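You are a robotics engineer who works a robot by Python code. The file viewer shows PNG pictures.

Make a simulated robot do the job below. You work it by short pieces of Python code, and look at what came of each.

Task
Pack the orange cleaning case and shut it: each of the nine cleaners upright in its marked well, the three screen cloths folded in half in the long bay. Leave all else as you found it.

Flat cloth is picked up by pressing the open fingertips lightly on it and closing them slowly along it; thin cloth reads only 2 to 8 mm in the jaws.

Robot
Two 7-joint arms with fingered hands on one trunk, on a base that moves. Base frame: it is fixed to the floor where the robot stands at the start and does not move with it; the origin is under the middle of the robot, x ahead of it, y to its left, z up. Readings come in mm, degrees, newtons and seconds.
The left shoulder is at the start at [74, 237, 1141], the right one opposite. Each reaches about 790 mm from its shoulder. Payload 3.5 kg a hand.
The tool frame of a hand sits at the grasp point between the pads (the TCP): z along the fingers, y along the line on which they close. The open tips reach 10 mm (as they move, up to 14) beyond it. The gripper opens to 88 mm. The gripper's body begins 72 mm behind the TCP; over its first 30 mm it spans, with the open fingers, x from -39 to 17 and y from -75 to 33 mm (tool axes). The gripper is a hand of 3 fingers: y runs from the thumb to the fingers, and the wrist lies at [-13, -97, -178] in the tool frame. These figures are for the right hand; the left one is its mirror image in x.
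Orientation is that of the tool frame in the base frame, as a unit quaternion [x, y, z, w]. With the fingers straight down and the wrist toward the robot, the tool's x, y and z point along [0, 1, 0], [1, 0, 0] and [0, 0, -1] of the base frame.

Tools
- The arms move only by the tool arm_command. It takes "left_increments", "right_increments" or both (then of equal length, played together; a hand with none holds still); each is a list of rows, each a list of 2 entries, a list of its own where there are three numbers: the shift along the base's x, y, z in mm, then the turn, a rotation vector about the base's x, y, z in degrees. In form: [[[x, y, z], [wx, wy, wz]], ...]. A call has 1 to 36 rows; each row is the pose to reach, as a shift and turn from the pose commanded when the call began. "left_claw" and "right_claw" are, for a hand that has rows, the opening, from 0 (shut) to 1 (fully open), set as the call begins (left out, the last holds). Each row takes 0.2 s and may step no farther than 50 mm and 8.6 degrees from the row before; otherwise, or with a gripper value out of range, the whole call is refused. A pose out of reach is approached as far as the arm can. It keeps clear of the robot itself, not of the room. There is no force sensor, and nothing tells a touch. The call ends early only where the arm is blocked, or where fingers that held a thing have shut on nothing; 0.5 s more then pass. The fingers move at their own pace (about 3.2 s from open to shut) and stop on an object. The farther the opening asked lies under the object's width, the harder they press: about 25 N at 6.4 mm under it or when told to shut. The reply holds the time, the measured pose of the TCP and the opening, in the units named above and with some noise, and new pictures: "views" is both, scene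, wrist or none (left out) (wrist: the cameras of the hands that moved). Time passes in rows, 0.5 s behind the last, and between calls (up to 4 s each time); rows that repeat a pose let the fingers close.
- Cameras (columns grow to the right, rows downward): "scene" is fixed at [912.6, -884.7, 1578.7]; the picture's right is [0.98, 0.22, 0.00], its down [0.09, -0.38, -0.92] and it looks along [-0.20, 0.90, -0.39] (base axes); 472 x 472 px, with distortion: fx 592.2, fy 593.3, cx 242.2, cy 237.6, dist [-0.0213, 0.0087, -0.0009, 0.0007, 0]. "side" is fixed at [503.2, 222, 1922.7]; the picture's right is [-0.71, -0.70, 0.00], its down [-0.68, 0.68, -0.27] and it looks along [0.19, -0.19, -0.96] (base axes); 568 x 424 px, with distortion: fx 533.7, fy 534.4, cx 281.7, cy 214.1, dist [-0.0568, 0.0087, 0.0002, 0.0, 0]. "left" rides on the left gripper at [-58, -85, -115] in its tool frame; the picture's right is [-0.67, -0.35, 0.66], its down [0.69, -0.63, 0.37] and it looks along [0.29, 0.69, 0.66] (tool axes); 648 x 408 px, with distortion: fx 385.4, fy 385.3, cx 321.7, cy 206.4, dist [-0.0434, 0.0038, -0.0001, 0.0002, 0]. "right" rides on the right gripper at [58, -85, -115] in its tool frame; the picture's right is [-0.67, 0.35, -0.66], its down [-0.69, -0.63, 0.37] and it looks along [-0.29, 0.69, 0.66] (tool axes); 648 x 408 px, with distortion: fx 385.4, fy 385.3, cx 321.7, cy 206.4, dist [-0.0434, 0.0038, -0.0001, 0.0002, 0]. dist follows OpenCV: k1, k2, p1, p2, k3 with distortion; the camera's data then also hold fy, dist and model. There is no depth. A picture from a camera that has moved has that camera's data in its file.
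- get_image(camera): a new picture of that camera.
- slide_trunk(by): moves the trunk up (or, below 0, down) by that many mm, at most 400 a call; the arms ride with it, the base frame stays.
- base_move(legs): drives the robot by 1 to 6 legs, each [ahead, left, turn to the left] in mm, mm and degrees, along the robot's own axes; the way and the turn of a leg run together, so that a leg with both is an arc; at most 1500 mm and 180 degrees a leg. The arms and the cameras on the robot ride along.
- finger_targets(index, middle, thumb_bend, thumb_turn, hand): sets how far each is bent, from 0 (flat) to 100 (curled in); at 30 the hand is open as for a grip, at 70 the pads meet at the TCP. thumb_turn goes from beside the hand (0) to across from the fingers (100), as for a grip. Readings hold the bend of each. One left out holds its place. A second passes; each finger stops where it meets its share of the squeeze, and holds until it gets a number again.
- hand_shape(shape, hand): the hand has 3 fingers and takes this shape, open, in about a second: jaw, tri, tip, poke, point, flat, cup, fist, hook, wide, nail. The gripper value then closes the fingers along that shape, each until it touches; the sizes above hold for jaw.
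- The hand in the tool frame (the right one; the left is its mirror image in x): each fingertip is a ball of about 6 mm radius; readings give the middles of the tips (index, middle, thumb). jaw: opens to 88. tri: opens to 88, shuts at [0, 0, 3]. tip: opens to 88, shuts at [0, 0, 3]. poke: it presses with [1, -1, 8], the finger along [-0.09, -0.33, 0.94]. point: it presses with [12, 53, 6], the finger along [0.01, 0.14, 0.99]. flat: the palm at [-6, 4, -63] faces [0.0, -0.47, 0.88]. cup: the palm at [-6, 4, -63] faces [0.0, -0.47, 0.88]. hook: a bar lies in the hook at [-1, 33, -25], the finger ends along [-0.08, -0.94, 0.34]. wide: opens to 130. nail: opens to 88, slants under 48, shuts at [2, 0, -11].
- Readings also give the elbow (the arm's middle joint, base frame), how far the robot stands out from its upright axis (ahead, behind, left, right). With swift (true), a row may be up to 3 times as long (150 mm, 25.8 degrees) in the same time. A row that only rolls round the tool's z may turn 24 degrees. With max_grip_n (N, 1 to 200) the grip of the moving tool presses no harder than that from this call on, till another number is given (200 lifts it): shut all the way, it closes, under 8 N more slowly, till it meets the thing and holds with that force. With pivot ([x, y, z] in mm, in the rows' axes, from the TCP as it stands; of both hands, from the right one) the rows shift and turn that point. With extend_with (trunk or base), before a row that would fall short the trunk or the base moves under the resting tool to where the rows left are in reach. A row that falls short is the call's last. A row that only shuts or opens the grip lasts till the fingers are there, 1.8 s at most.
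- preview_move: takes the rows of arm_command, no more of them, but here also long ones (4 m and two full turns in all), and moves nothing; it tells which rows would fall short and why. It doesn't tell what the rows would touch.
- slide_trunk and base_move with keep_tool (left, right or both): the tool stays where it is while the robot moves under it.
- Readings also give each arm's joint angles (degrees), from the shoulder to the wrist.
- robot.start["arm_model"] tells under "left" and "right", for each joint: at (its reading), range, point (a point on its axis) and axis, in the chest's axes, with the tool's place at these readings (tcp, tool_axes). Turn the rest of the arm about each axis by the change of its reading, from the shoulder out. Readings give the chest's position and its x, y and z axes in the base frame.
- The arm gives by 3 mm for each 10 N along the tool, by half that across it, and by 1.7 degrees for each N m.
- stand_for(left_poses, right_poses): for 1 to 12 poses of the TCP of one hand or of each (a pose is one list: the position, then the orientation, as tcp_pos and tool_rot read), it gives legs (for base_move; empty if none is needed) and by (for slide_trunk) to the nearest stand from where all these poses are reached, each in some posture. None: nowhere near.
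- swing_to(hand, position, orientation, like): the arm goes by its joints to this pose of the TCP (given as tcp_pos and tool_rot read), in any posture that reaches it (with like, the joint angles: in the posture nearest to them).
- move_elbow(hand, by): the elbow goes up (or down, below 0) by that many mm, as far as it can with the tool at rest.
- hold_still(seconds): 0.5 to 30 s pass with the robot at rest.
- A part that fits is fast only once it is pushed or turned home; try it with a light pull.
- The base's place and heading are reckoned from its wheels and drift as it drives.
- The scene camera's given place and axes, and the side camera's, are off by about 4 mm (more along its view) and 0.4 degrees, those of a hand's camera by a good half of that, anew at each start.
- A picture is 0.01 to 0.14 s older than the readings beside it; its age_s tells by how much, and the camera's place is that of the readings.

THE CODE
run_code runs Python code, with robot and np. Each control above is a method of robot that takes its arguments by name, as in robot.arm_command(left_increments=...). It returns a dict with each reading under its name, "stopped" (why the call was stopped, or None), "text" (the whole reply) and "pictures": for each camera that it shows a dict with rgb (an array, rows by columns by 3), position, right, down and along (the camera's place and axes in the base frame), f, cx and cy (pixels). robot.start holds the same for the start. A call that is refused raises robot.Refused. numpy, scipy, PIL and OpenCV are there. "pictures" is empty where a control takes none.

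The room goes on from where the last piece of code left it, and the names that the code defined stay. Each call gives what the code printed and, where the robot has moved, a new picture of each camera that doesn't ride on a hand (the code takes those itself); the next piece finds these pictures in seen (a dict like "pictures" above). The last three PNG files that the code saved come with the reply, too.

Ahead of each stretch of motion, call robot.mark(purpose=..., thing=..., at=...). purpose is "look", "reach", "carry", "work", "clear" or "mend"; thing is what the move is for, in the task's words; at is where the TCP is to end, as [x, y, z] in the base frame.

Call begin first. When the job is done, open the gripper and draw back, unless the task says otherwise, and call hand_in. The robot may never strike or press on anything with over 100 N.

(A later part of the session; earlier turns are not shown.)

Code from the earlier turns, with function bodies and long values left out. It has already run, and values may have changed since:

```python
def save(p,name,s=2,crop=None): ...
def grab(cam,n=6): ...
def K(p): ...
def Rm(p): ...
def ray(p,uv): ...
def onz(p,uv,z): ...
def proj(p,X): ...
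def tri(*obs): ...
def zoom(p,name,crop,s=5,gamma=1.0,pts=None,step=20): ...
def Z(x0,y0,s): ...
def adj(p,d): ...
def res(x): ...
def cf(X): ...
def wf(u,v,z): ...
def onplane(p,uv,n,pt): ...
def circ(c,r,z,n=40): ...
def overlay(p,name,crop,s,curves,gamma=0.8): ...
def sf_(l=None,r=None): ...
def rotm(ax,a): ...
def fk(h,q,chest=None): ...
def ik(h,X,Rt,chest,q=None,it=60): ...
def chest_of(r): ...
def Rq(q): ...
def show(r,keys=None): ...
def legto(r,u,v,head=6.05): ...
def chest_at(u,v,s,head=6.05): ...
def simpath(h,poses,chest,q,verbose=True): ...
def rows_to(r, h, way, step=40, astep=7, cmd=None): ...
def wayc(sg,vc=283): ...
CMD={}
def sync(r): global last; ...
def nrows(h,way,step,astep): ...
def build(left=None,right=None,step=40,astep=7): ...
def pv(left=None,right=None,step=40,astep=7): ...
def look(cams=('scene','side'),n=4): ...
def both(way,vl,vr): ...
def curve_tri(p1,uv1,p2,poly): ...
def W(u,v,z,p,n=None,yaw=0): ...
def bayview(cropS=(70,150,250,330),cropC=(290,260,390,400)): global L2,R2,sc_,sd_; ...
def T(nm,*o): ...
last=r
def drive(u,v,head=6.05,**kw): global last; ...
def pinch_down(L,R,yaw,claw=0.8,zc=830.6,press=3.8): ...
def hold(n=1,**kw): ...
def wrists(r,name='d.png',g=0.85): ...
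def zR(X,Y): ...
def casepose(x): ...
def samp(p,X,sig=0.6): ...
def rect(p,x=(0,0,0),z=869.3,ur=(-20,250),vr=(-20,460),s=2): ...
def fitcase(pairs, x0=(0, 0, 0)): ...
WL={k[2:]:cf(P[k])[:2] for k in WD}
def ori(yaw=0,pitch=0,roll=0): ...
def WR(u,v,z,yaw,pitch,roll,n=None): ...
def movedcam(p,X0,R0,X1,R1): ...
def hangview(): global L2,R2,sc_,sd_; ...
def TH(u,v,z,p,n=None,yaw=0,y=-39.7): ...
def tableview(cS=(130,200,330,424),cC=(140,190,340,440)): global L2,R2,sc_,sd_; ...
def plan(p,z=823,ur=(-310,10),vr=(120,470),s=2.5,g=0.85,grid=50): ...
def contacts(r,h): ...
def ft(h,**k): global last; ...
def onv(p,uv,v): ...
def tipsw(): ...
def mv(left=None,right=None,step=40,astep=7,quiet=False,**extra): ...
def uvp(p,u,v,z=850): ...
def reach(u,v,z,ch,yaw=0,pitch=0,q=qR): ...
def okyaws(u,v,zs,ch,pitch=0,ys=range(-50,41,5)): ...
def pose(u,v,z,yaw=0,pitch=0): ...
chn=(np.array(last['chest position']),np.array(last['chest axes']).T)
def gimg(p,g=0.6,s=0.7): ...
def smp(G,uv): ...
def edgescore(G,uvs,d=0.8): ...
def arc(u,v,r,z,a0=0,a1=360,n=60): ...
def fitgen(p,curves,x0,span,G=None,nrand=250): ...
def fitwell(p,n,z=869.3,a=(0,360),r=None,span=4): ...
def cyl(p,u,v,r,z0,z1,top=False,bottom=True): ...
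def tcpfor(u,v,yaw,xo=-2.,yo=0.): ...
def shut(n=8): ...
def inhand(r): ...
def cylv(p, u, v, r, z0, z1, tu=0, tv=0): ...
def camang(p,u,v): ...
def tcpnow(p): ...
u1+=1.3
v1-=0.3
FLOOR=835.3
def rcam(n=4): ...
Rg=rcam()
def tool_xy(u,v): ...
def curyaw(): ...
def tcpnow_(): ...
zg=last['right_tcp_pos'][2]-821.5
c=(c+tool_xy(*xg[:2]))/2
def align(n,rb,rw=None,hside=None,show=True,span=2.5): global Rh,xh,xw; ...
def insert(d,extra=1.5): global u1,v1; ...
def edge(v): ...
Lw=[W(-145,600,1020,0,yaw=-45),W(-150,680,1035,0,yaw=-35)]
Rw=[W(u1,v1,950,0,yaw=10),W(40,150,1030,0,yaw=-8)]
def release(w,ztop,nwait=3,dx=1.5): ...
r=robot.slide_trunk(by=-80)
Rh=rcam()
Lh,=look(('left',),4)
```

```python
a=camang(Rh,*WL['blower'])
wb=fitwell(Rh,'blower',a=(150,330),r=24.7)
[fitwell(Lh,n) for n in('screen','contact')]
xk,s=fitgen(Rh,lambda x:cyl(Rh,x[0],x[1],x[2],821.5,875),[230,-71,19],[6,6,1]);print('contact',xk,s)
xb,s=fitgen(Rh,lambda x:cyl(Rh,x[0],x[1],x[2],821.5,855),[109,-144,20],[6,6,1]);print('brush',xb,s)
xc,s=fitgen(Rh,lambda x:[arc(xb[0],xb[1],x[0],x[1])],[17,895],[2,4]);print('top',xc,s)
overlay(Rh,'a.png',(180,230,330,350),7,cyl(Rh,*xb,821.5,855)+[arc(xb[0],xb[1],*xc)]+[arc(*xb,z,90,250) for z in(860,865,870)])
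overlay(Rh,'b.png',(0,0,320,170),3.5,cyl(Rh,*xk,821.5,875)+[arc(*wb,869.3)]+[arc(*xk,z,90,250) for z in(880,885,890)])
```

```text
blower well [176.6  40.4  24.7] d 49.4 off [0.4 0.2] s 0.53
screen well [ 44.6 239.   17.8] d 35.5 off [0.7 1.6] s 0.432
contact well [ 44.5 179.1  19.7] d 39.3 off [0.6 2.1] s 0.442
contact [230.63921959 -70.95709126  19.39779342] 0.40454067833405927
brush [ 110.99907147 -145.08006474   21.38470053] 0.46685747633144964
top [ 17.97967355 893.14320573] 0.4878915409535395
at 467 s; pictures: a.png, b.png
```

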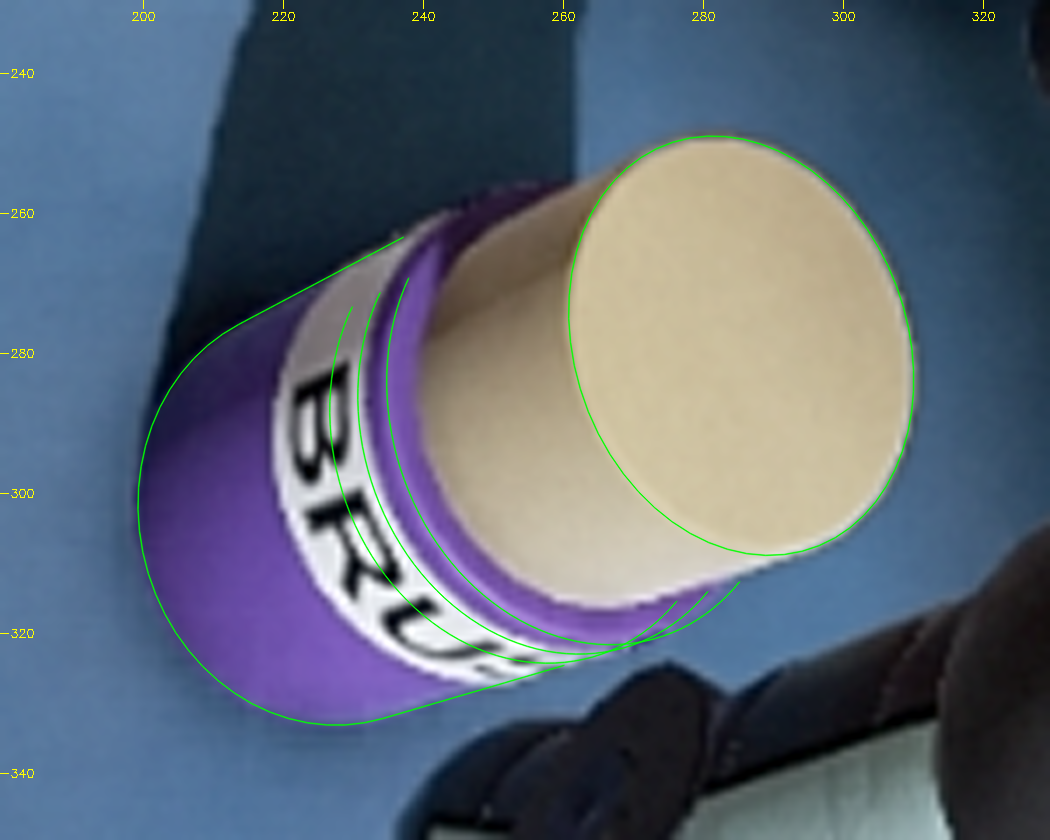

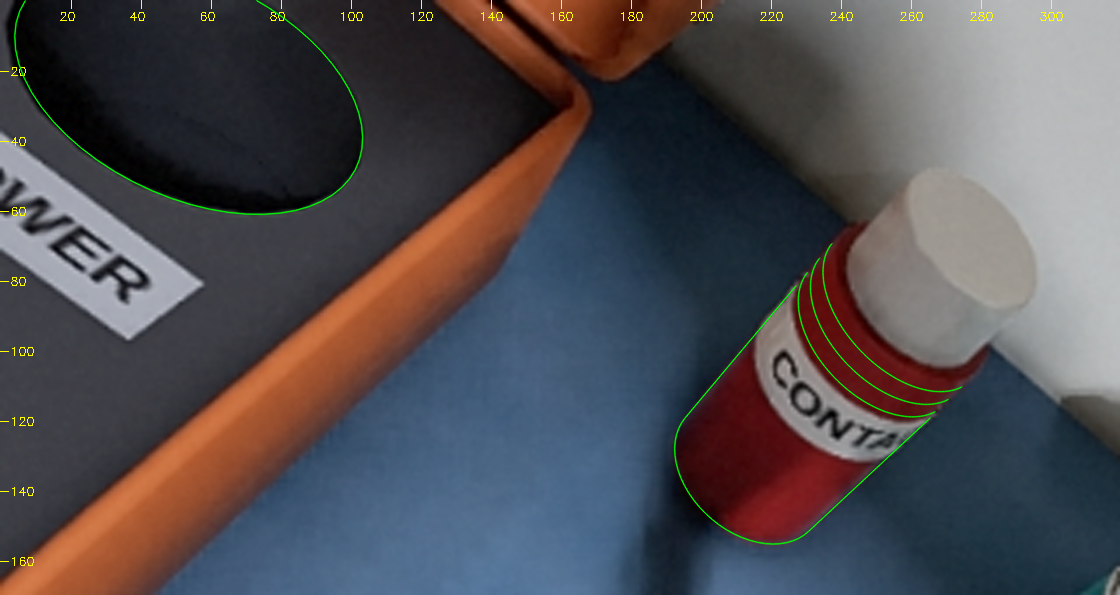

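```python
def pick(name,u,v,z,yaw,w,ztop,via=()):
    global Rg,zg,c
    tu,tv=tcpfor(u,v,yaw,-2,-0.5)
    robot.mark(purpose="reach",thing=name,at=[float(x) for x in wf(tu,tv,z)])
    r=mv(None,[*via,W(tu,tv,ztop+32,0,yaw=yaw),W(tu,tv,ztop+14,0,n=1,yaw=yaw),W(tu,tv,z,0,n=2,yaw=yaw)],right_claw=w/88)
    if r['stopped'] or np.linalg.norm(np.array(r['right_tcp_pos'])-wf(tu,tv,z))>3: print('NOT THERE');return
    r=shut()
    c,rr=inhand(last);zg=last['right_tcp_pos'][2]-821.5
    print(r['right_bend'],'in hand',c.round(1),round(rr,1),'zg',round(zg,1))
    Rg=rcam();zoom(Rg,'a.png',(150,150,450,400),3.5,0.8)
pick('brush',110,-145,868,-8,62,894)
```

```text
right t 468.5 at [ 112.8 -142.   865. ] err [ 2.   1.2 -3. ] rot [ 0.   0.2 -0.3] w 64.4 tips [[4.7, 37.0, 4.5], [-9.2, 37.8, 3.4], [-0.2, -37.7, 2.5]] q [ 137.   64. -108.   98. -123.   75. -122.]
NOT THERE
at 469 s; pictures: scene, side
```

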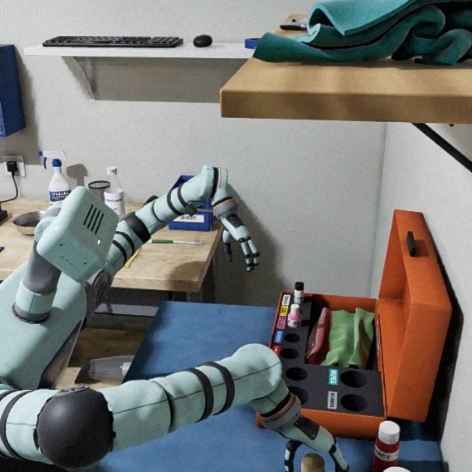

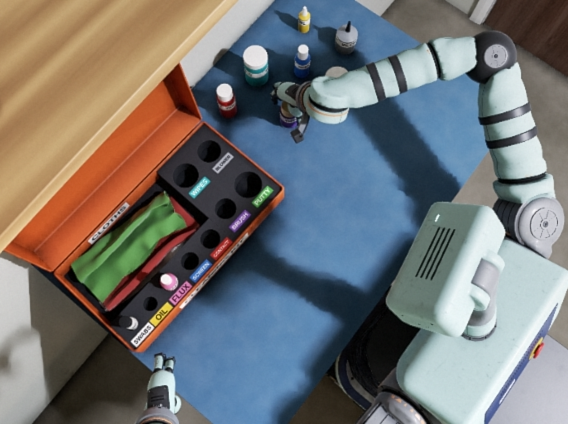

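```python
print(last['text'])
Rg=rcam();print('tcp now',cf(Rg['position']-CMD['right'][1].apply([55.5,-85,-115])),'cmd',cf(CMD['right'][0]))
xg,s=fitgen(Rg,lambda x:cylv(Rg,x[0],x[1],x[2],821.5,850),[110,-145,21],[4,4,.7]);print(xg,s)
overlay(Rg,'a.png',(150,150,450,400),3.5,cylv(Rg,*xg,821.5,850))
```

```text
clock: 468.5
left_tcp_pos: [610.9, 384.2, 955.5]
left_tool_rot: [0.875, 0.485, 0.0, 0.001]
left_gripper_width: 54.6
left_shape: fingers
left_bend: [37.0, 37.0, 50.0, 100.0]
left_fingertips: [[-5.3, 41.5, 2.8], [9.6, 42.5, 3.3], [1.5, -27.0, 2.5]]
left_joint angles: [10.1, 92.2, 48.8, 106.2, 144.2, -105.4, 21.5]
left_elbow: [297.0, 491.0, 973.0]
right_tcp_pos: [864.1, -160.4, 865.0]
right_tool_rot: [0.737, 0.676, -0.001, -0.001]
right_gripper_width: 64.4
right_shape: jaw
right_bend: [41.0, 42.0, 41.0, 99.0]
right_fingertips: [[4.7, 37.0, 4.5], [-9.2, 37.8, 3.4], [-0.2, -37.7, 2.5]]
right_joint angles: [136.7, 63.6, -107.7, 98.5, -122.8, 74.6, -121.7]
right_elbow: [600.0, -396.0, 1108.0]
right joints allow a turn about the tool's z of: [110.0, -40.0]
trunk travel left (down, up): [-65.0, 390.0]
robot x, y, heading: [184.6, -62.3, 5.9]
stands out: [730.0, 240.0, 600.0, 450.0]
chest position: [275.4, -52.5, 965.1]
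chest axes: [[0.9152, 0.0914, -0.3926], [-0.0998, 0.995, -0.0009], [0.3905, 0.04, 0.9197]]
tcp now [ 113.4 -141.5  865. ] cmd [ 110.8 -143.1  868. ]
[ 111.7435505  -144.81040148   21.19876866] 0.4072497999268333
at 469 s; pictures: a.png
```

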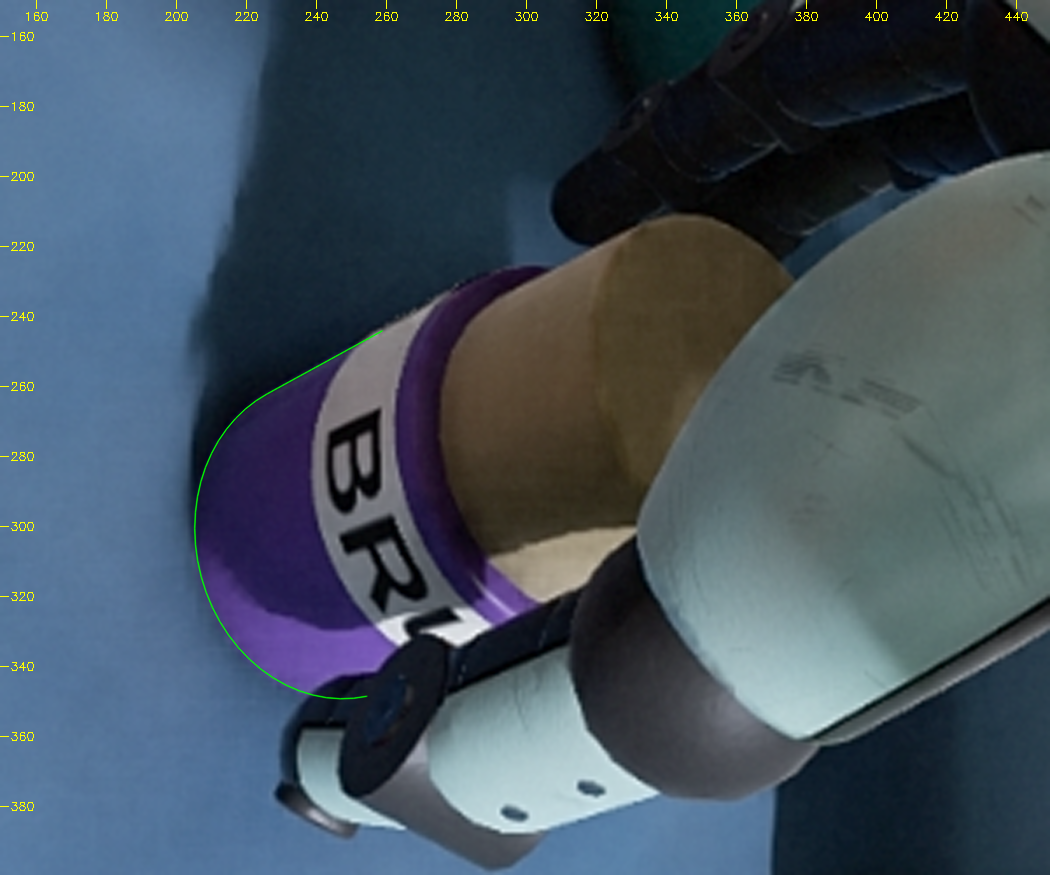

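```python
sync(last)
tu,tv=tcpfor(110.8,-145,-8,-2,-0.5)
r=mv(None,[W(tu,tv,868,0,n=1,yaw=-8),W(tu,tv,868,0,n=5,yaw=-8)],right_claw=0,max_grip_n=8)
print(r['right_bend'],inhand(r))
```

```text
right t 470.2 at [ 111.7 -143.3  867.7] err [ 0.2 -0.2 -0.3] rot [-0.1  0.1  0.2] w 37.1 tips [[5.1, 20.0, 3.9], [-9.3, 21.4, 3.2], [0.2, -30.9, 2.8]] q [ 137.   64. -108.   99. -122.   74. -122.]
[57.0, 56.0, 49.0, 100.0] (array([-4.5747425 , -4.75449434]), np.float64(20.577916253736117))
at 470 s; pictures: scene, side
```

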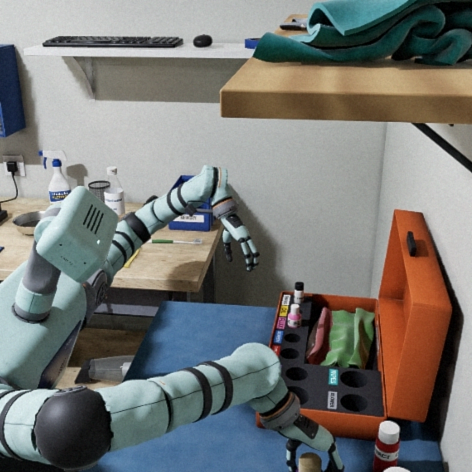

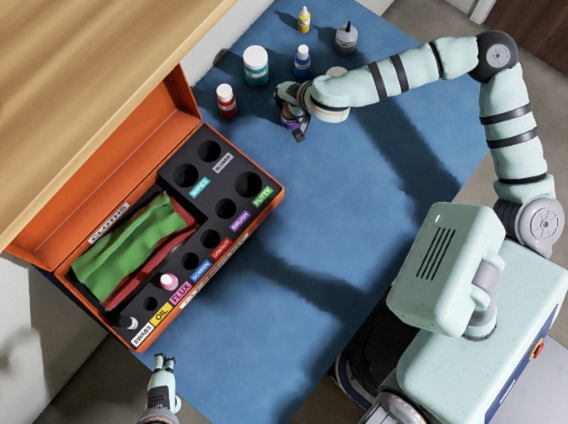

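```python
Rg=rcam();zg=last['right_tcp_pos'][2]-821.5;c,rr=inhand(last)
xg,s=fitgen(Rg,lambda x:cylv(Rg,x[0],x[1],x[2],821.5,850),[108,-146,21],[4,4,.7]);print(xg,s,tool_xy(*xg[:2]),c,zg)
overlay(Rg,'a.png',(150,150,450,400),3.5,cylv(Rg,*xg,821.5,850)+[arc(xg[0],xg[1],18,893.2)])
```

```text
[ 107.25363259 -143.48417505   20.86419204] 0.43540883078385284 [-0.80119741 -4.37746346] [-4.5747425  -4.75449434] 46.200000000000045
at 470 s; pictures: a.png
```

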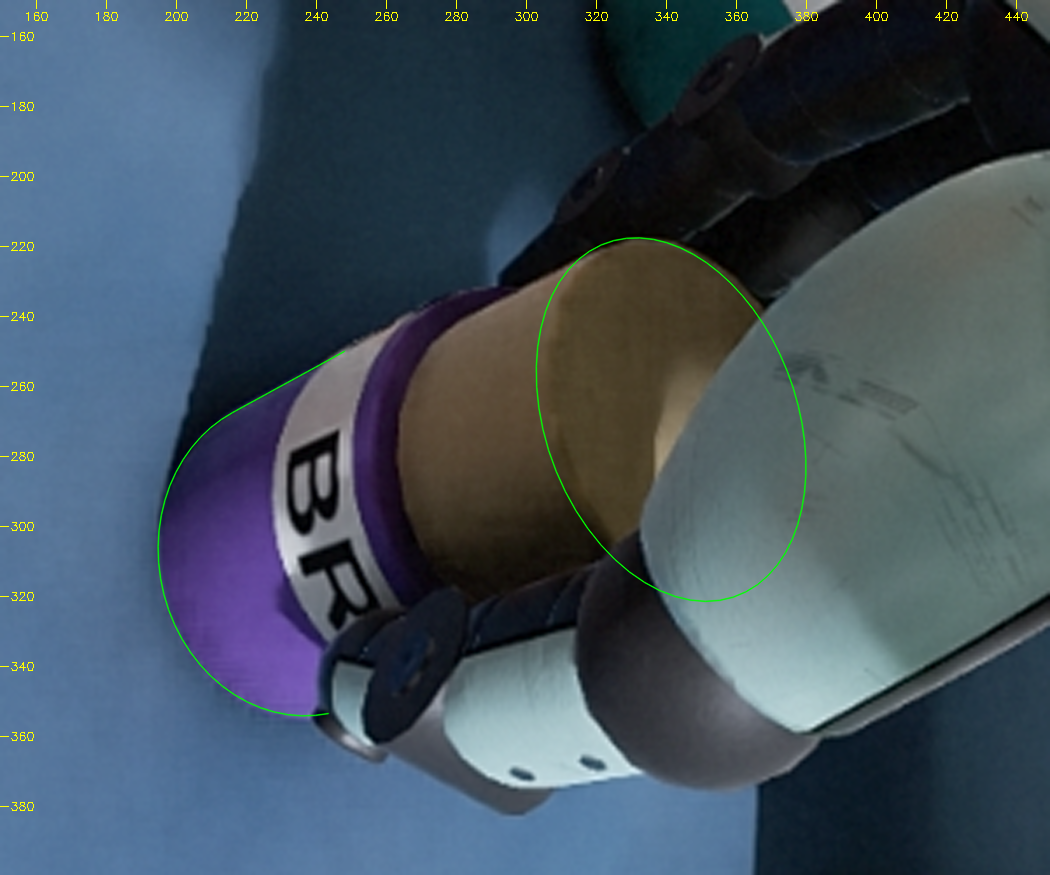

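```python
def carry(name,n,yw,via,cxy,first=1):
    tu,tv=tcpfor(*WL[n],yw,cxy[0],cxy[1])
    robot.mark(purpose="carry",thing=name,at=[float(x) for x in wf(tu,tv,FLOOR+zg)])
    u0,v0,z0=cf(CMD['right'][0]);y0=curyaw()
    ways=[W(u0,v0,z0+6,0,n=first,yaw=y0),W(u0,v0,z0+35,0,n=1,yaw=y0)]+via(u0,v0,tu,tv)+[W(tu,tv,869.3+17+zg,0,yaw=yw),W(tu,tv,869.3+7+zg,0,n=1,yaw=yw)]
    return mv(None,ways)
r=carry('brush','brush',5,lambda u0,v0,tu,tv:[W(u0-8,v0+30,zg+888,0,yaw=-6),W(tu+8,tv-60,zg+895,0,yaw=3)],(-2,-4),first=2)
d=align('brush',20.8)
```

```text
right t 473.3 at [ 68.  111.6 922.5] err [ 0.1 -0.7  0. ] rot [-0.   0.2  0.3] w 33.5 tips [[6.0, 20.2, 4.2], [-10.4, 20.1, 2.9], [0.2, -27.9, 3.0]] q [ 144.   28.  -98.   74. -114.   82. -128.]
tcp [ 67.9 111.2 922.4] cmd [ 67.9 112.3 922.5] bottom z 876.2
by tips [ 64.9 108.9] cam bottom [ 64.1 110.5  21.3] 0.6 | well [ 64.2 109.4] 0.55 nominal [ 64.1 110. ] | well-bottom [ 0.1 -1.2]
at 473 s; pictures: scene, side, a.png
```

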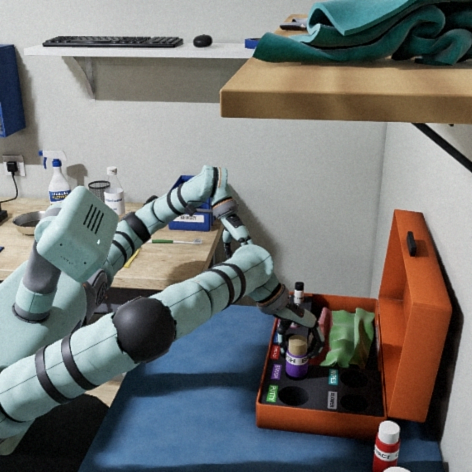

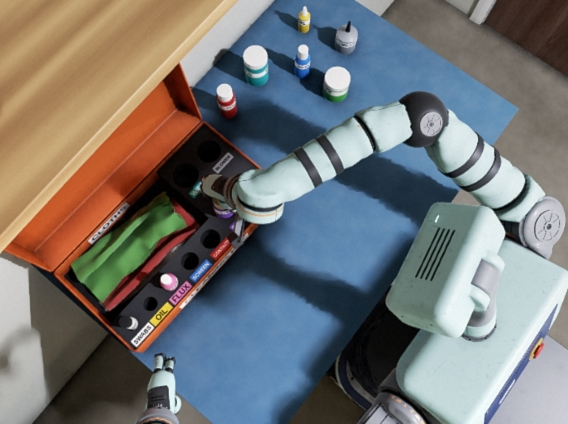

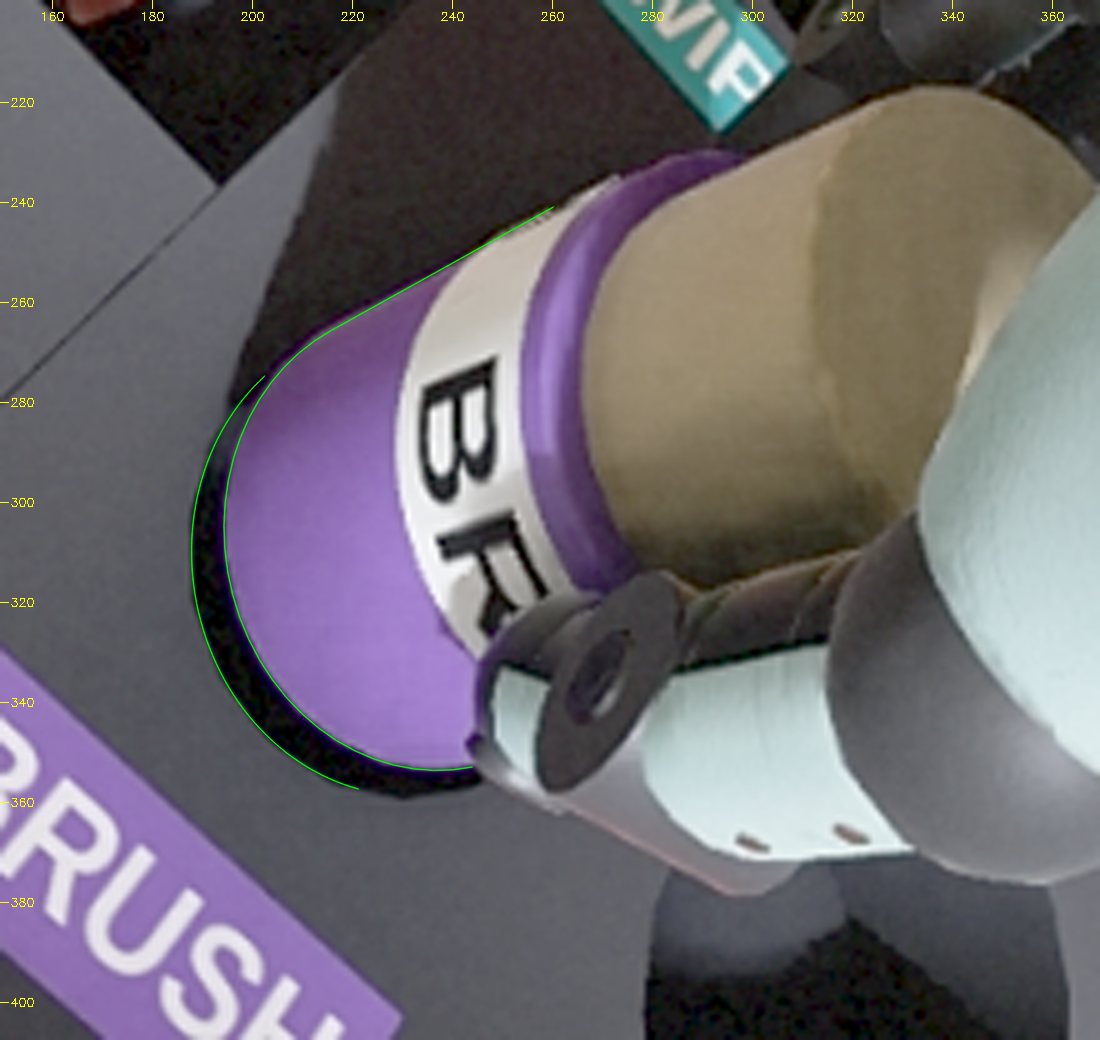

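```python
insert([0.1,-1.0])
```

```text
right t 474.8 at [ 68.1 111.4 881.1] err [0.1 0.1 1.1] rot [-0.   0.2  0.3] w 33.5 tips [[5.2, 20.3, 3.8], [-9.1, 20.1, 2.9], [0.5, -29.1, 3.5]] q [ 140.   28. -100.   77. -117.   79. -122.]
settled [ 67.8 110.8 880.9] floor at tcp 881.5
at 475 s; pictures: scene, side, a.png
```

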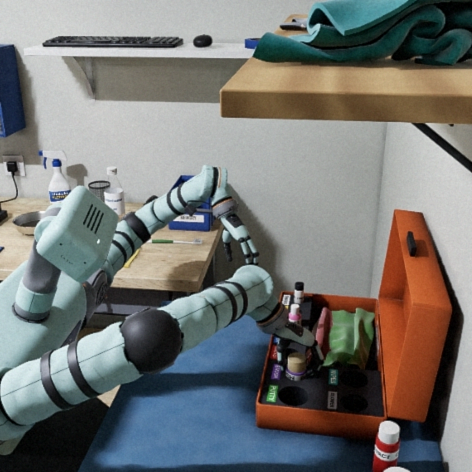

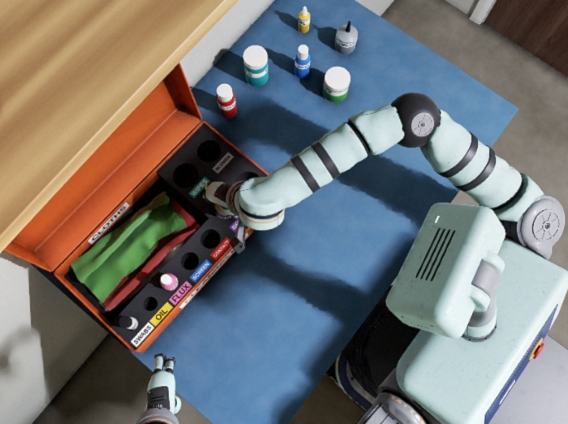

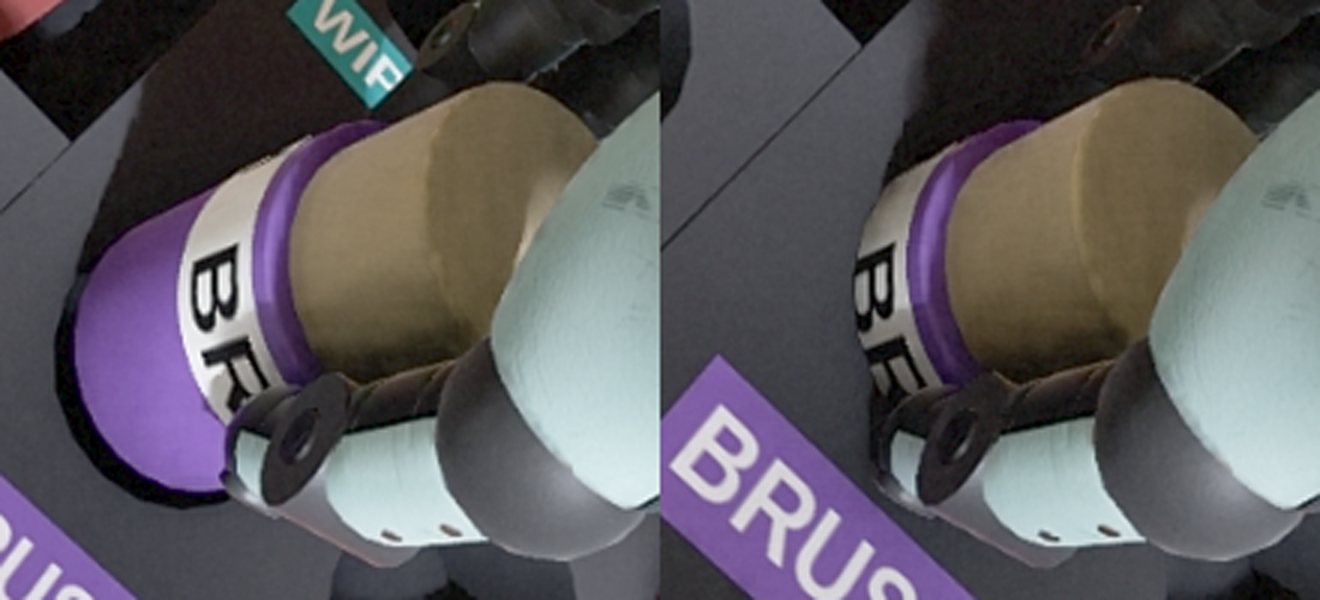

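```python
def pick(name,u,v,z,yaw,w,ztop,via=(),yo=-2):
    global Rg,zg,c
    tu,tv=tcpfor(u,v,yaw,-2,yo)
    robot.mark(purpose="reach",thing=name,at=[float(x) for x in wf(tu,tv,z)])
    r=mv(None,[*via,W(tu,tv,ztop+30,0,yaw=yaw),W(tu,tv,ztop+12,0,n=1,yaw=yaw),W(tu,tv,z,0,n=2,yaw=yaw)],right_claw=w/88)
    if r['stopped'] or np.linalg.norm(np.array(r['right_tcp_pos'])-wf(tu,tv,z))>3: print('NOT THERE');return
    r=shut()
    c,rr=inhand(last);zg=last['right_tcp_pos'][2]-821.5
    print(r['right_bend'],'in hand',c.round(1),round(rr,1),'zg',round(zg,1))
    Rg=rcam();zoom(Rg,'a.png',(150,150,450,400),3.5,0.8)
def clear(name,w,ztop,nwait=3):
    ways=release(w,ztop,nwait);robot.mark(purpose="clear",thing=name,at=[float(x) for x in ways[-1][0]])
    return mv(None,ways,right_claw=w/88)
r=clear('brush',57,930)
pick('screen cleaner',169,-256.7,874,-15,57,914,via=[W(85,40,950,0,yaw=1),W(155,-210,955,0,yaw=-13)])
```

```text
right t 476.2 at [ 64.2 111.3 930.1] err [0.1 0.4 0.1] rot [-0.   0.2  0.4] w 57.7 tips [[4.7, 34.9, 3.0], [-9.0, 34.2, 2.8], [0.2, -35.0, 3.5]] q [ 145.   29.  -98.   74. -113.   82. -128.]
right t 479.8 at [ 171.8 -255.7  873.6] err [ 0.4 -0.4 -0.4] rot [-0.2  0.   0.2] w 57.3 tips [[4.7, 34.9, 3.0], [-9.0, 34.2, 2.8], [0.2, -35.0, 3.5]] q [ 132.   70. -108.   83. -117.   70. -136.]
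right t 481.8 at [ 171.4 -254.7  873.3] err [-0.1  0.6 -0.7] rot [-0.2  0.   0.2] w 28.1 tips [[4.9, 17.7, 3.1], [-8.8, 18.7, 2.9], [0.6, -21.9, 1.8]] q [ 132.   70. -108.   83. -117.   70. -136.]
[59.0, 59.0, 55.0, 100.0] in hand [-3.4 -1.4] 14.8 zg 51.8
at 482 s; pictures: scene, side, a.png
```

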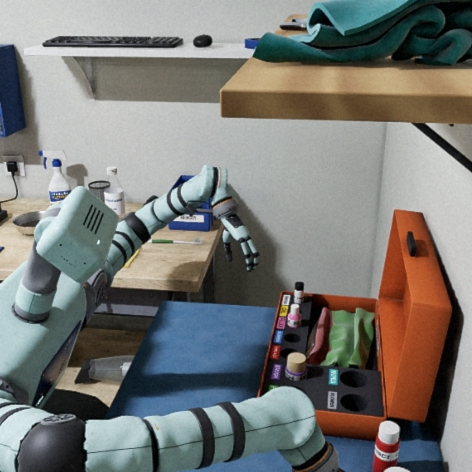

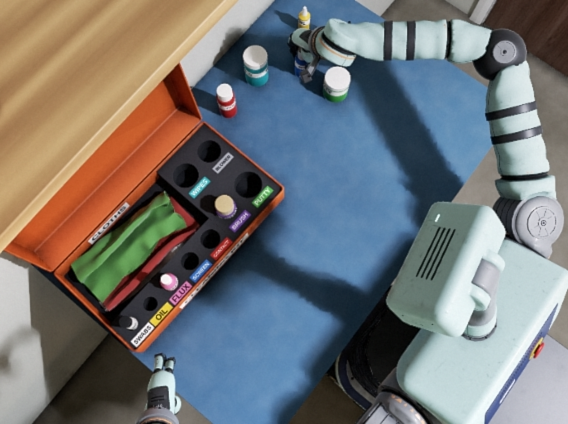

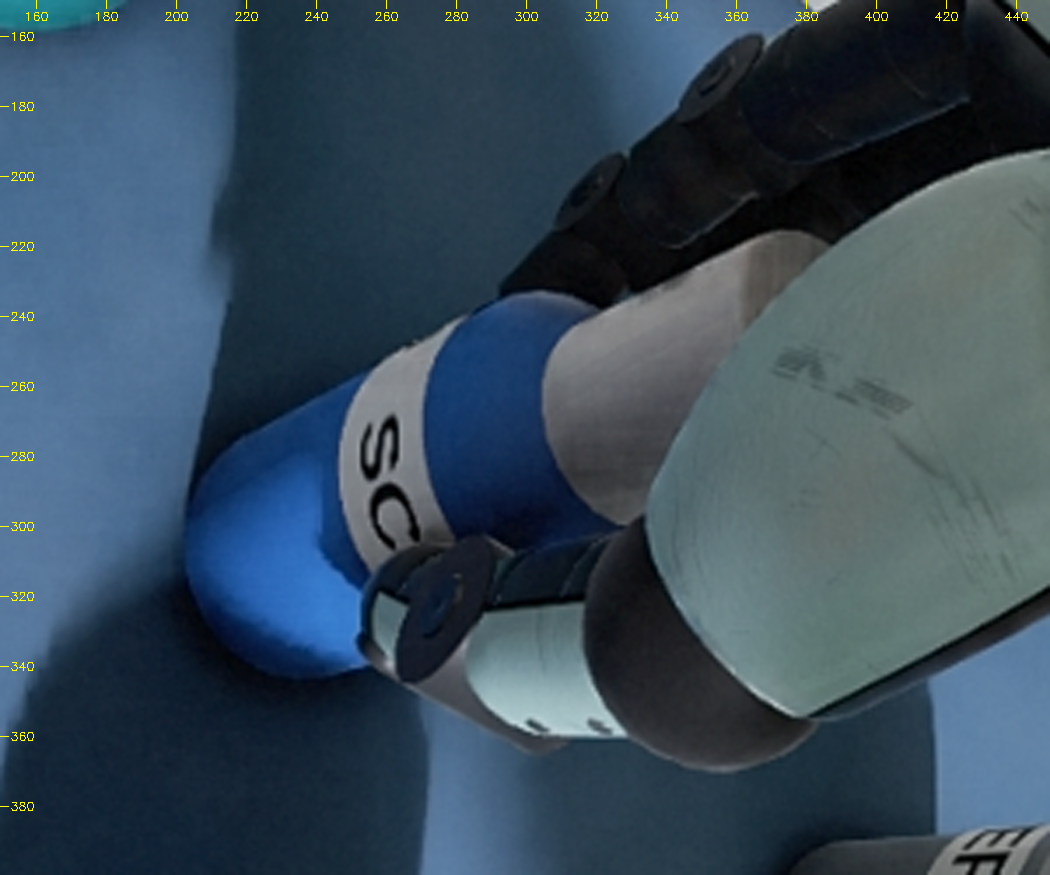

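```python
def held(rb,h=35):
    t=tcpnow_();an=np.radians(curyaw());top=t[:2]+[c[1]*np.cos(an)-c[0]*np.sin(an),c[1]*np.sin(an)+c[0]*np.cos(an)]
    xg,s=fitgen(Rg,lambda x:cylv(Rg,x[0],x[1],x[2],821.5,821.5+h),[*top,rb],[3,3,.5]);o=tool_xy(*xg[:2]);print('cam',xg.round(1),round(s,2),'tool',o.round(1),'tips',c.round(1));return o
o=held(17)
pv(None,[W(165,-240,935,0,yaw=-14),W(75,60,974,0,yaw=8),W(55,175,974,0,yaw=16),W(45,240,938,0,yaw=20),W(45,240,885,0,yaw=20)])
r=carry('screen cleaner','screen',20,lambda u0,v0,tu,tv:[W(u0-10,v0+25,zg+885,0,yaw=-13),W(82,45,zg+922,0,yaw=7),W(55,180,zg+920,0,yaw=16)],(o+c)/2)
d=align('screen',17)
```

```text
cam [ 169.4 -256.7   17.4] 0.41 tool [-2.5 -1.4] tips [-3.4 -1.4]
right hand would fall short: row 15, 16, 17 (row 15: the arm would meet the robot's body; short by 37.0 mm and 2.0 degrees; no clear posture reaches the last pose from here; it does with the base 100.0 mm ahead and 0.0 to the left; it does with the tool turned by [14.0, 6.0, 0.0] degrees about the base axes; with extend_with the robot looks for a place from which the rows are in reach)
right t 485.6 at [ 50.1 207.5 957. ] err [  7.8 -32.8  28.9] rot [ 0.1  0.2 -2.3] w 27.7 tips [[4.9, 17.7, 3.1], [-8.8, 18.7, 2.9], [0.6, -21.9, 1.8]] q [ 146.   12.  -94.   50. -106.   81. -147.]
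!! SHORT ["right hand out of reach, approached as far as the arm can: row 16 (row 16: the arm would meet the robot's body; short by 4.0 mm and 0.0 degrees)"]
tcp [ 49.9 207.5 956.6] cmd [ 50.1 207.5 957. ] bottom z 904.8
by tips [ 49.6 203.8] cam bottom [ 48.5 205.5  17.3] 0.52 | well [ 44.1 236.7] 0.67 nominal [ 43.9 237.4] | well-bottom [-4.5 31.1]
at 486 s; pictures: scene, side, a.png
```

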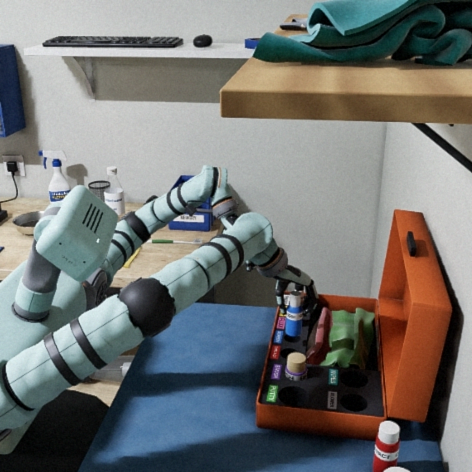

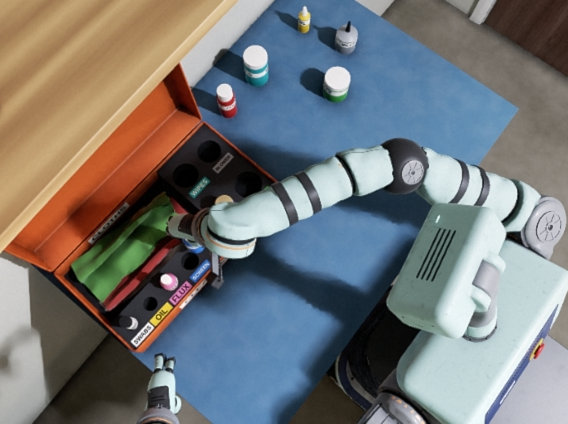

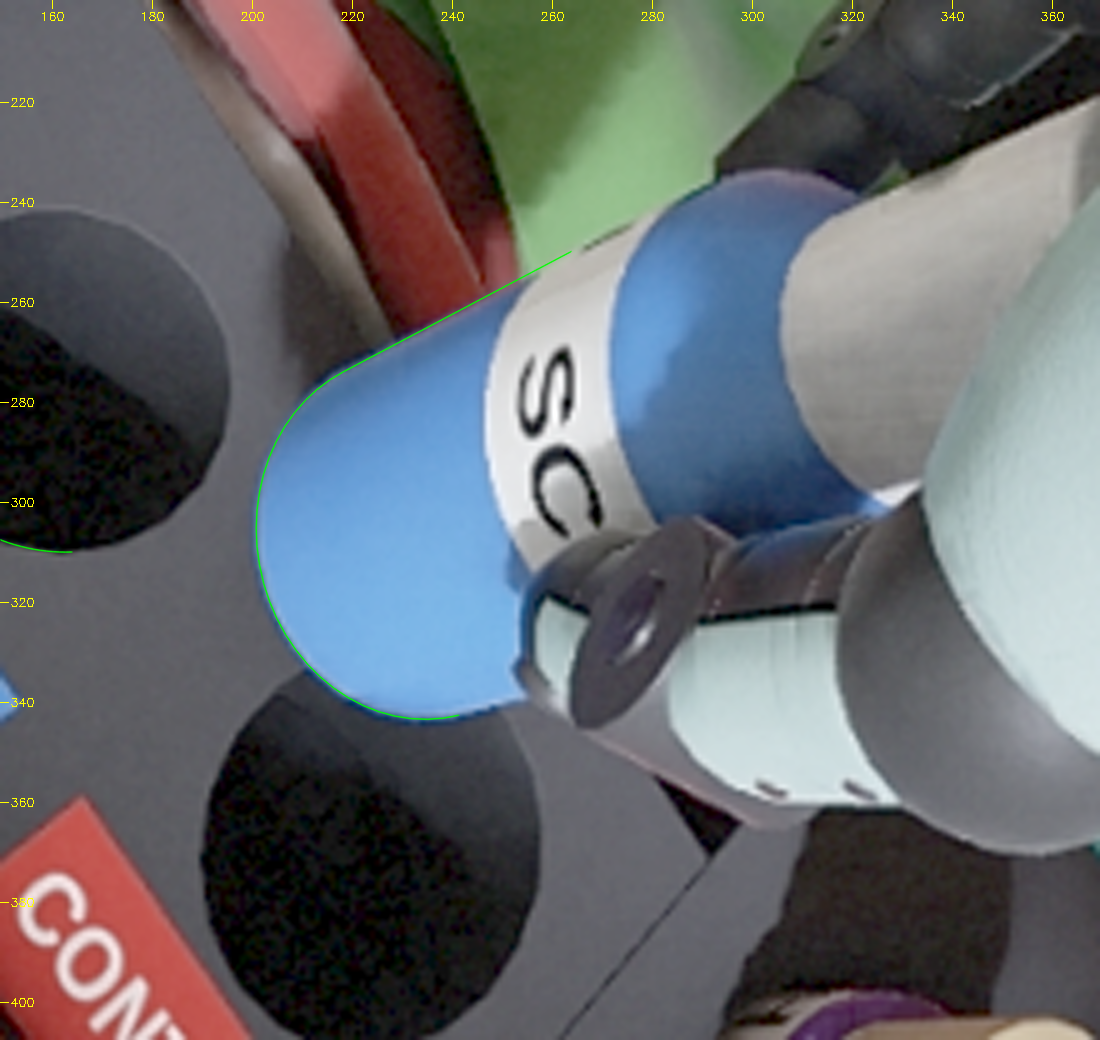

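```python
robot.mark(purpose="carry",thing="screen cleaner",at=[float(x) for x in wf(44,240,FLOOR+zg)])
r=drive(-565,52,keep_tool='right')
print(r['text'])
pv(None,[W(45,240,938,0,yaw=18),W(45,240,885,0,yaw=18)])
```

```text
stopped None base [-563.1   53.3    0. ] 5.9 L [-115.5  475.6  955.7] R [ 50.4 208.7 956.1]
clock: 487.5
left_tcp_pos: [600.4, 443.0, 955.7]
left_tool_rot: [0.873, 0.487, 0.0, 0.001]
left_gripper_width: 54.6
left_shape: fingers
left_bend: [37.0, 37.0, 50.0, 100.0]
left_fingertips: [[-5.3, 41.5, 2.8], [9.6, 42.5, 3.3], [1.5, -27.0, 2.5]]
left_joint angles: [10.1, 92.2, 48.5, 106.4, 144.0, -105.1, 21.5]
left_elbow: [287.0, 548.0, 975.0]
right_tcp_pos: [781.5, 186.1, 956.1]
right_tool_rot: [0.565, 0.825, 0.0, -0.002]
right_gripper_width: 27.7
right_shape: jaw
right_bend: [59.0, 59.0, 55.0, 100.0]
right_fingertips: [[4.9, 17.7, 3.1], [-8.8, 18.7, 2.9], [0.6, -21.9, 1.8]]
right_joint angles: [145.1, 25.4, -94.9, 67.8, -107.3, 78.6, -141.3]
right_elbow: [593.0, -134.0, 1134.0]
trunk travel left (down, up): [-65.0, 389.0]
robot x, y, heading: [178.0, -4.5, 5.9]
stands out: [670.0, 240.0, 600.0, 290.0]
chest position: [266.4, 5.6, 966.3]
chest axes: [[0.9156, 0.0953, -0.3905], [-0.1042, 0.9946, -0.0016], [0.3882, 0.0422, 0.9206]]
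every row is in reach
at 487 s; pictures: scene, side
```

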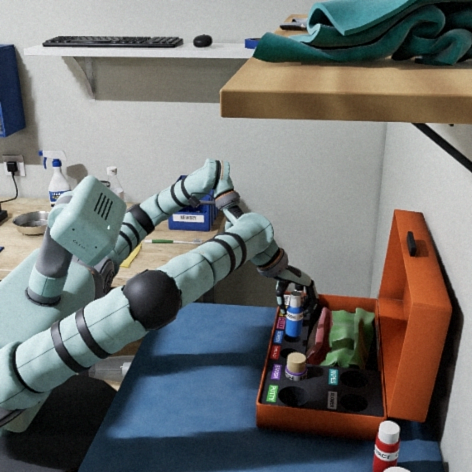

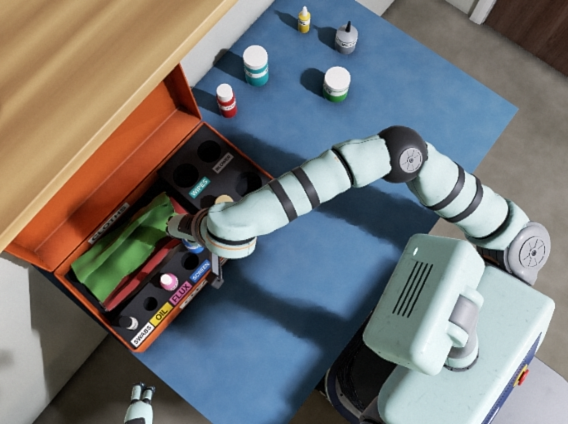

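```python
r=mv(None,[W(45.4,239,869.3+17+zg,0,n=1,yaw=18),W(45.4,239,869.3+7+zg,0,n=1,yaw=18)])
d=align('screen',17.2)
```

```text
right t 488.3 at [ 45.1 239.  928.2] err [-0.3  0.   0.1] rot [ 0.1  0.2 -0.1] w 27.7 tips [[4.9, 17.7, 3.1], [-8.8, 18.7, 2.9], [0.6, -21.9, 1.8]] q [ 144.   19.  -95.   64. -108.   77. -138.]
tcp [ 45.4 238.8 928.3] cmd [ 45.4 239.  928.1] bottom z 876.5
by tips [ 45.1 235.1] cam bottom [ 43.3 237.   17.2] 0.61 | well [ 44.1 236.9] 0.58 nominal [ 43.9 237.4] | well-bottom [ 0.8 -0.1]
at 488 s; pictures: scene, side, a.png
```

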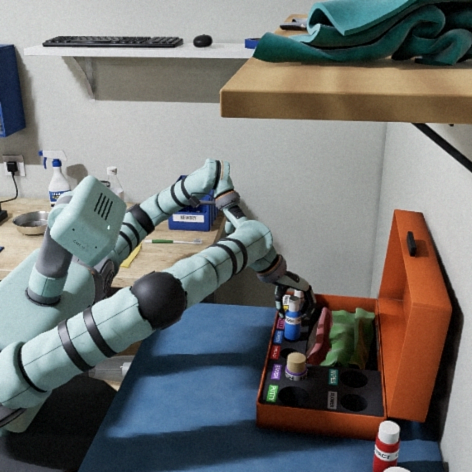

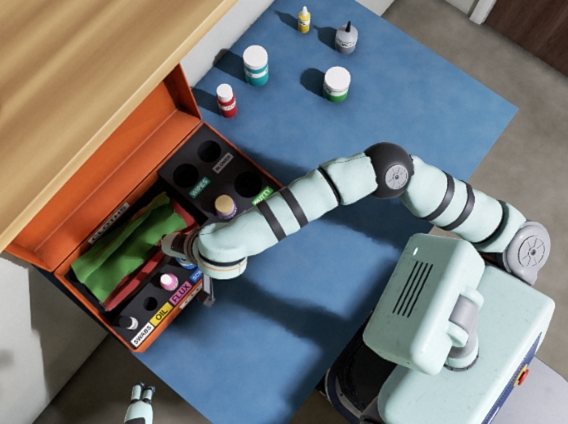

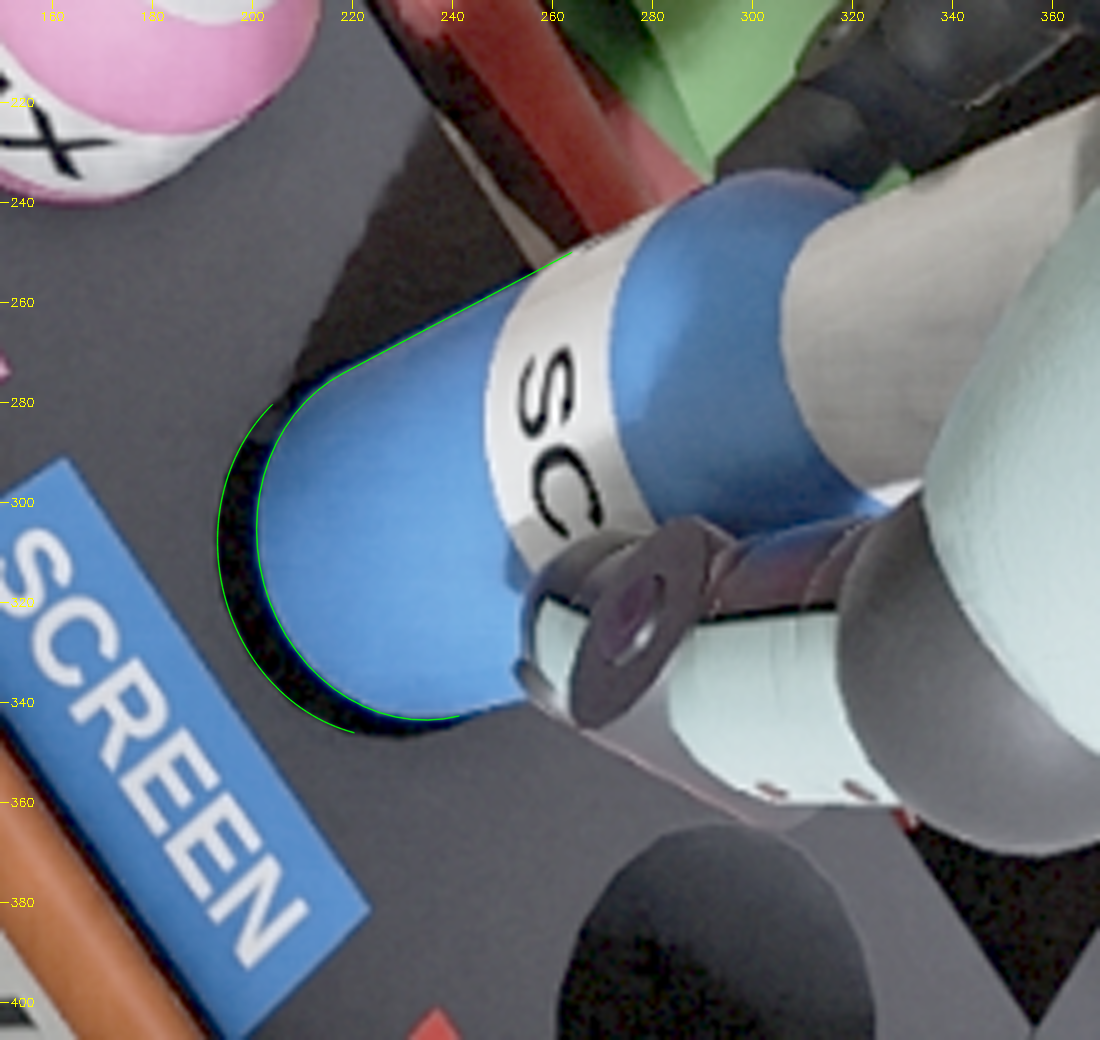

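```python
insert([0.7,-0.1])
pv(None,[W(45,239,955,0,yaw=18),W(130,90,960,0,yaw=0),W(210,-50,952,0,yaw=-12),W(233,-69.5,942,0,yaw=-14),W(233,-69.5,880,0,yaw=-14),W(233,-69.5,915,0,yaw=-14),W(215,-55,945,0,yaw=-12),W(125,120,952,0,yaw=5),W(46,180,945,0,yaw=12),W(46,180,890,0,yaw=12)],step=300,astep=60)
```

```text
right t 489.8 at [ 45.6 239.5 886.9] err [-0.6  0.6  1.3] rot [ 0.1  0.1 -0.1] w 27.7 tips [[4.9, 17.7, 3.1], [-8.8, 18.7, 2.9], [0.6, -21.9, 1.8]] q [ 140.   19.  -97.   67. -112.   73. -132.]
settled [ 45.7 239.2 886.9] floor at tcp 887.1
every row is in reach
at 490 s; pictures: scene, side, a.png
```

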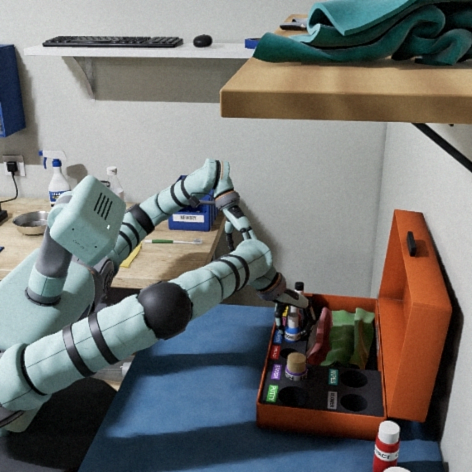

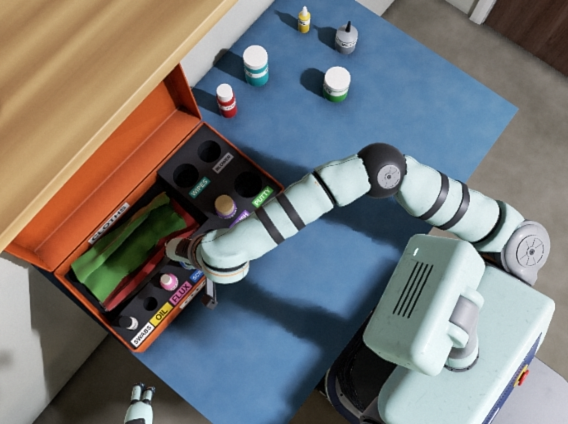

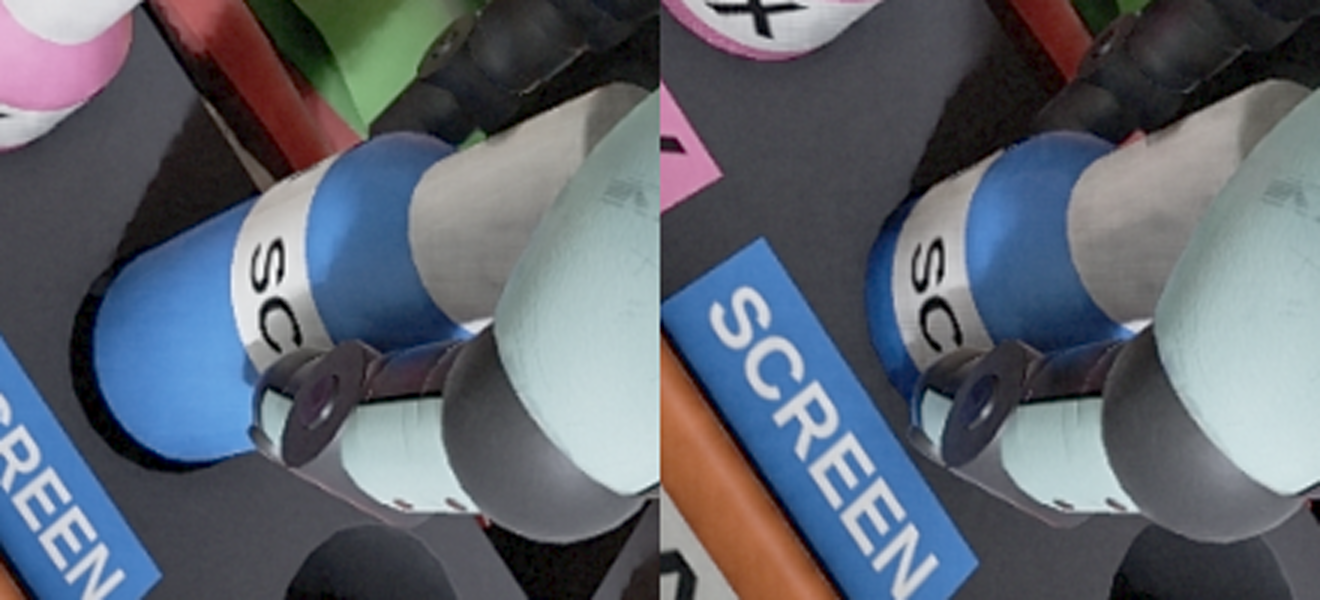

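```python
r=clear('screen cleaner',56,950)
pick('contact cleaner',230.6,-71,880,-14,60,912,via=[W(125,100,958,0,yaw=2),W(168,-25,955,0,yaw=-9),W(215,-64,950,0,yaw=-13)])
o=held(19.2)
```

```text
right t 492.4 at [ 44.9 239.1 950.3] err [0.1 0.7 0.3] rot [ 0.1  0.2 -0.1] w 56.2 tips [[4.6, 34.3, 3.9], [-10.0, 34.0, 4.6], [-1.1, -35.3, 2.8]] q [ 145.   19.  -95.   61. -106.   79. -142.]
right t 496.0 at [233.4 -69.8 880.3] err [ 0.4 -0.2  0.3] rot [-0.2 -0.1 -0.2] w 60.1 tips [[4.9, 35.9, 3.4], [-9.7, 35.4, 3.5], [0.0, -37.0, 3.1]] q [ 130.   42. -106.   51. -110.   73. -143.]
right t 497.8 at [233.5 -69.7 880.1] err [ 0.5 -0.1  0.1] rot [-0.1 -0.1 -0.2] w 31.2 tips [[5.5, 19.2, 3.2], [-9.2, 20.1, 2.6], [0.3, -23.5, 2.2]] q [ 130.   42. -106.   51. -110.   73. -143.]
[57.0, 57.0, 55.0, 100.0] in hand [-3.1 -1.4] 16.4 zg 58.6
cam [231.5 -70.9  19.5] 0.41 tool [-1.6 -1.6] tips [-3.1 -1.4]
at 498 s; pictures: scene, side, a.png
```

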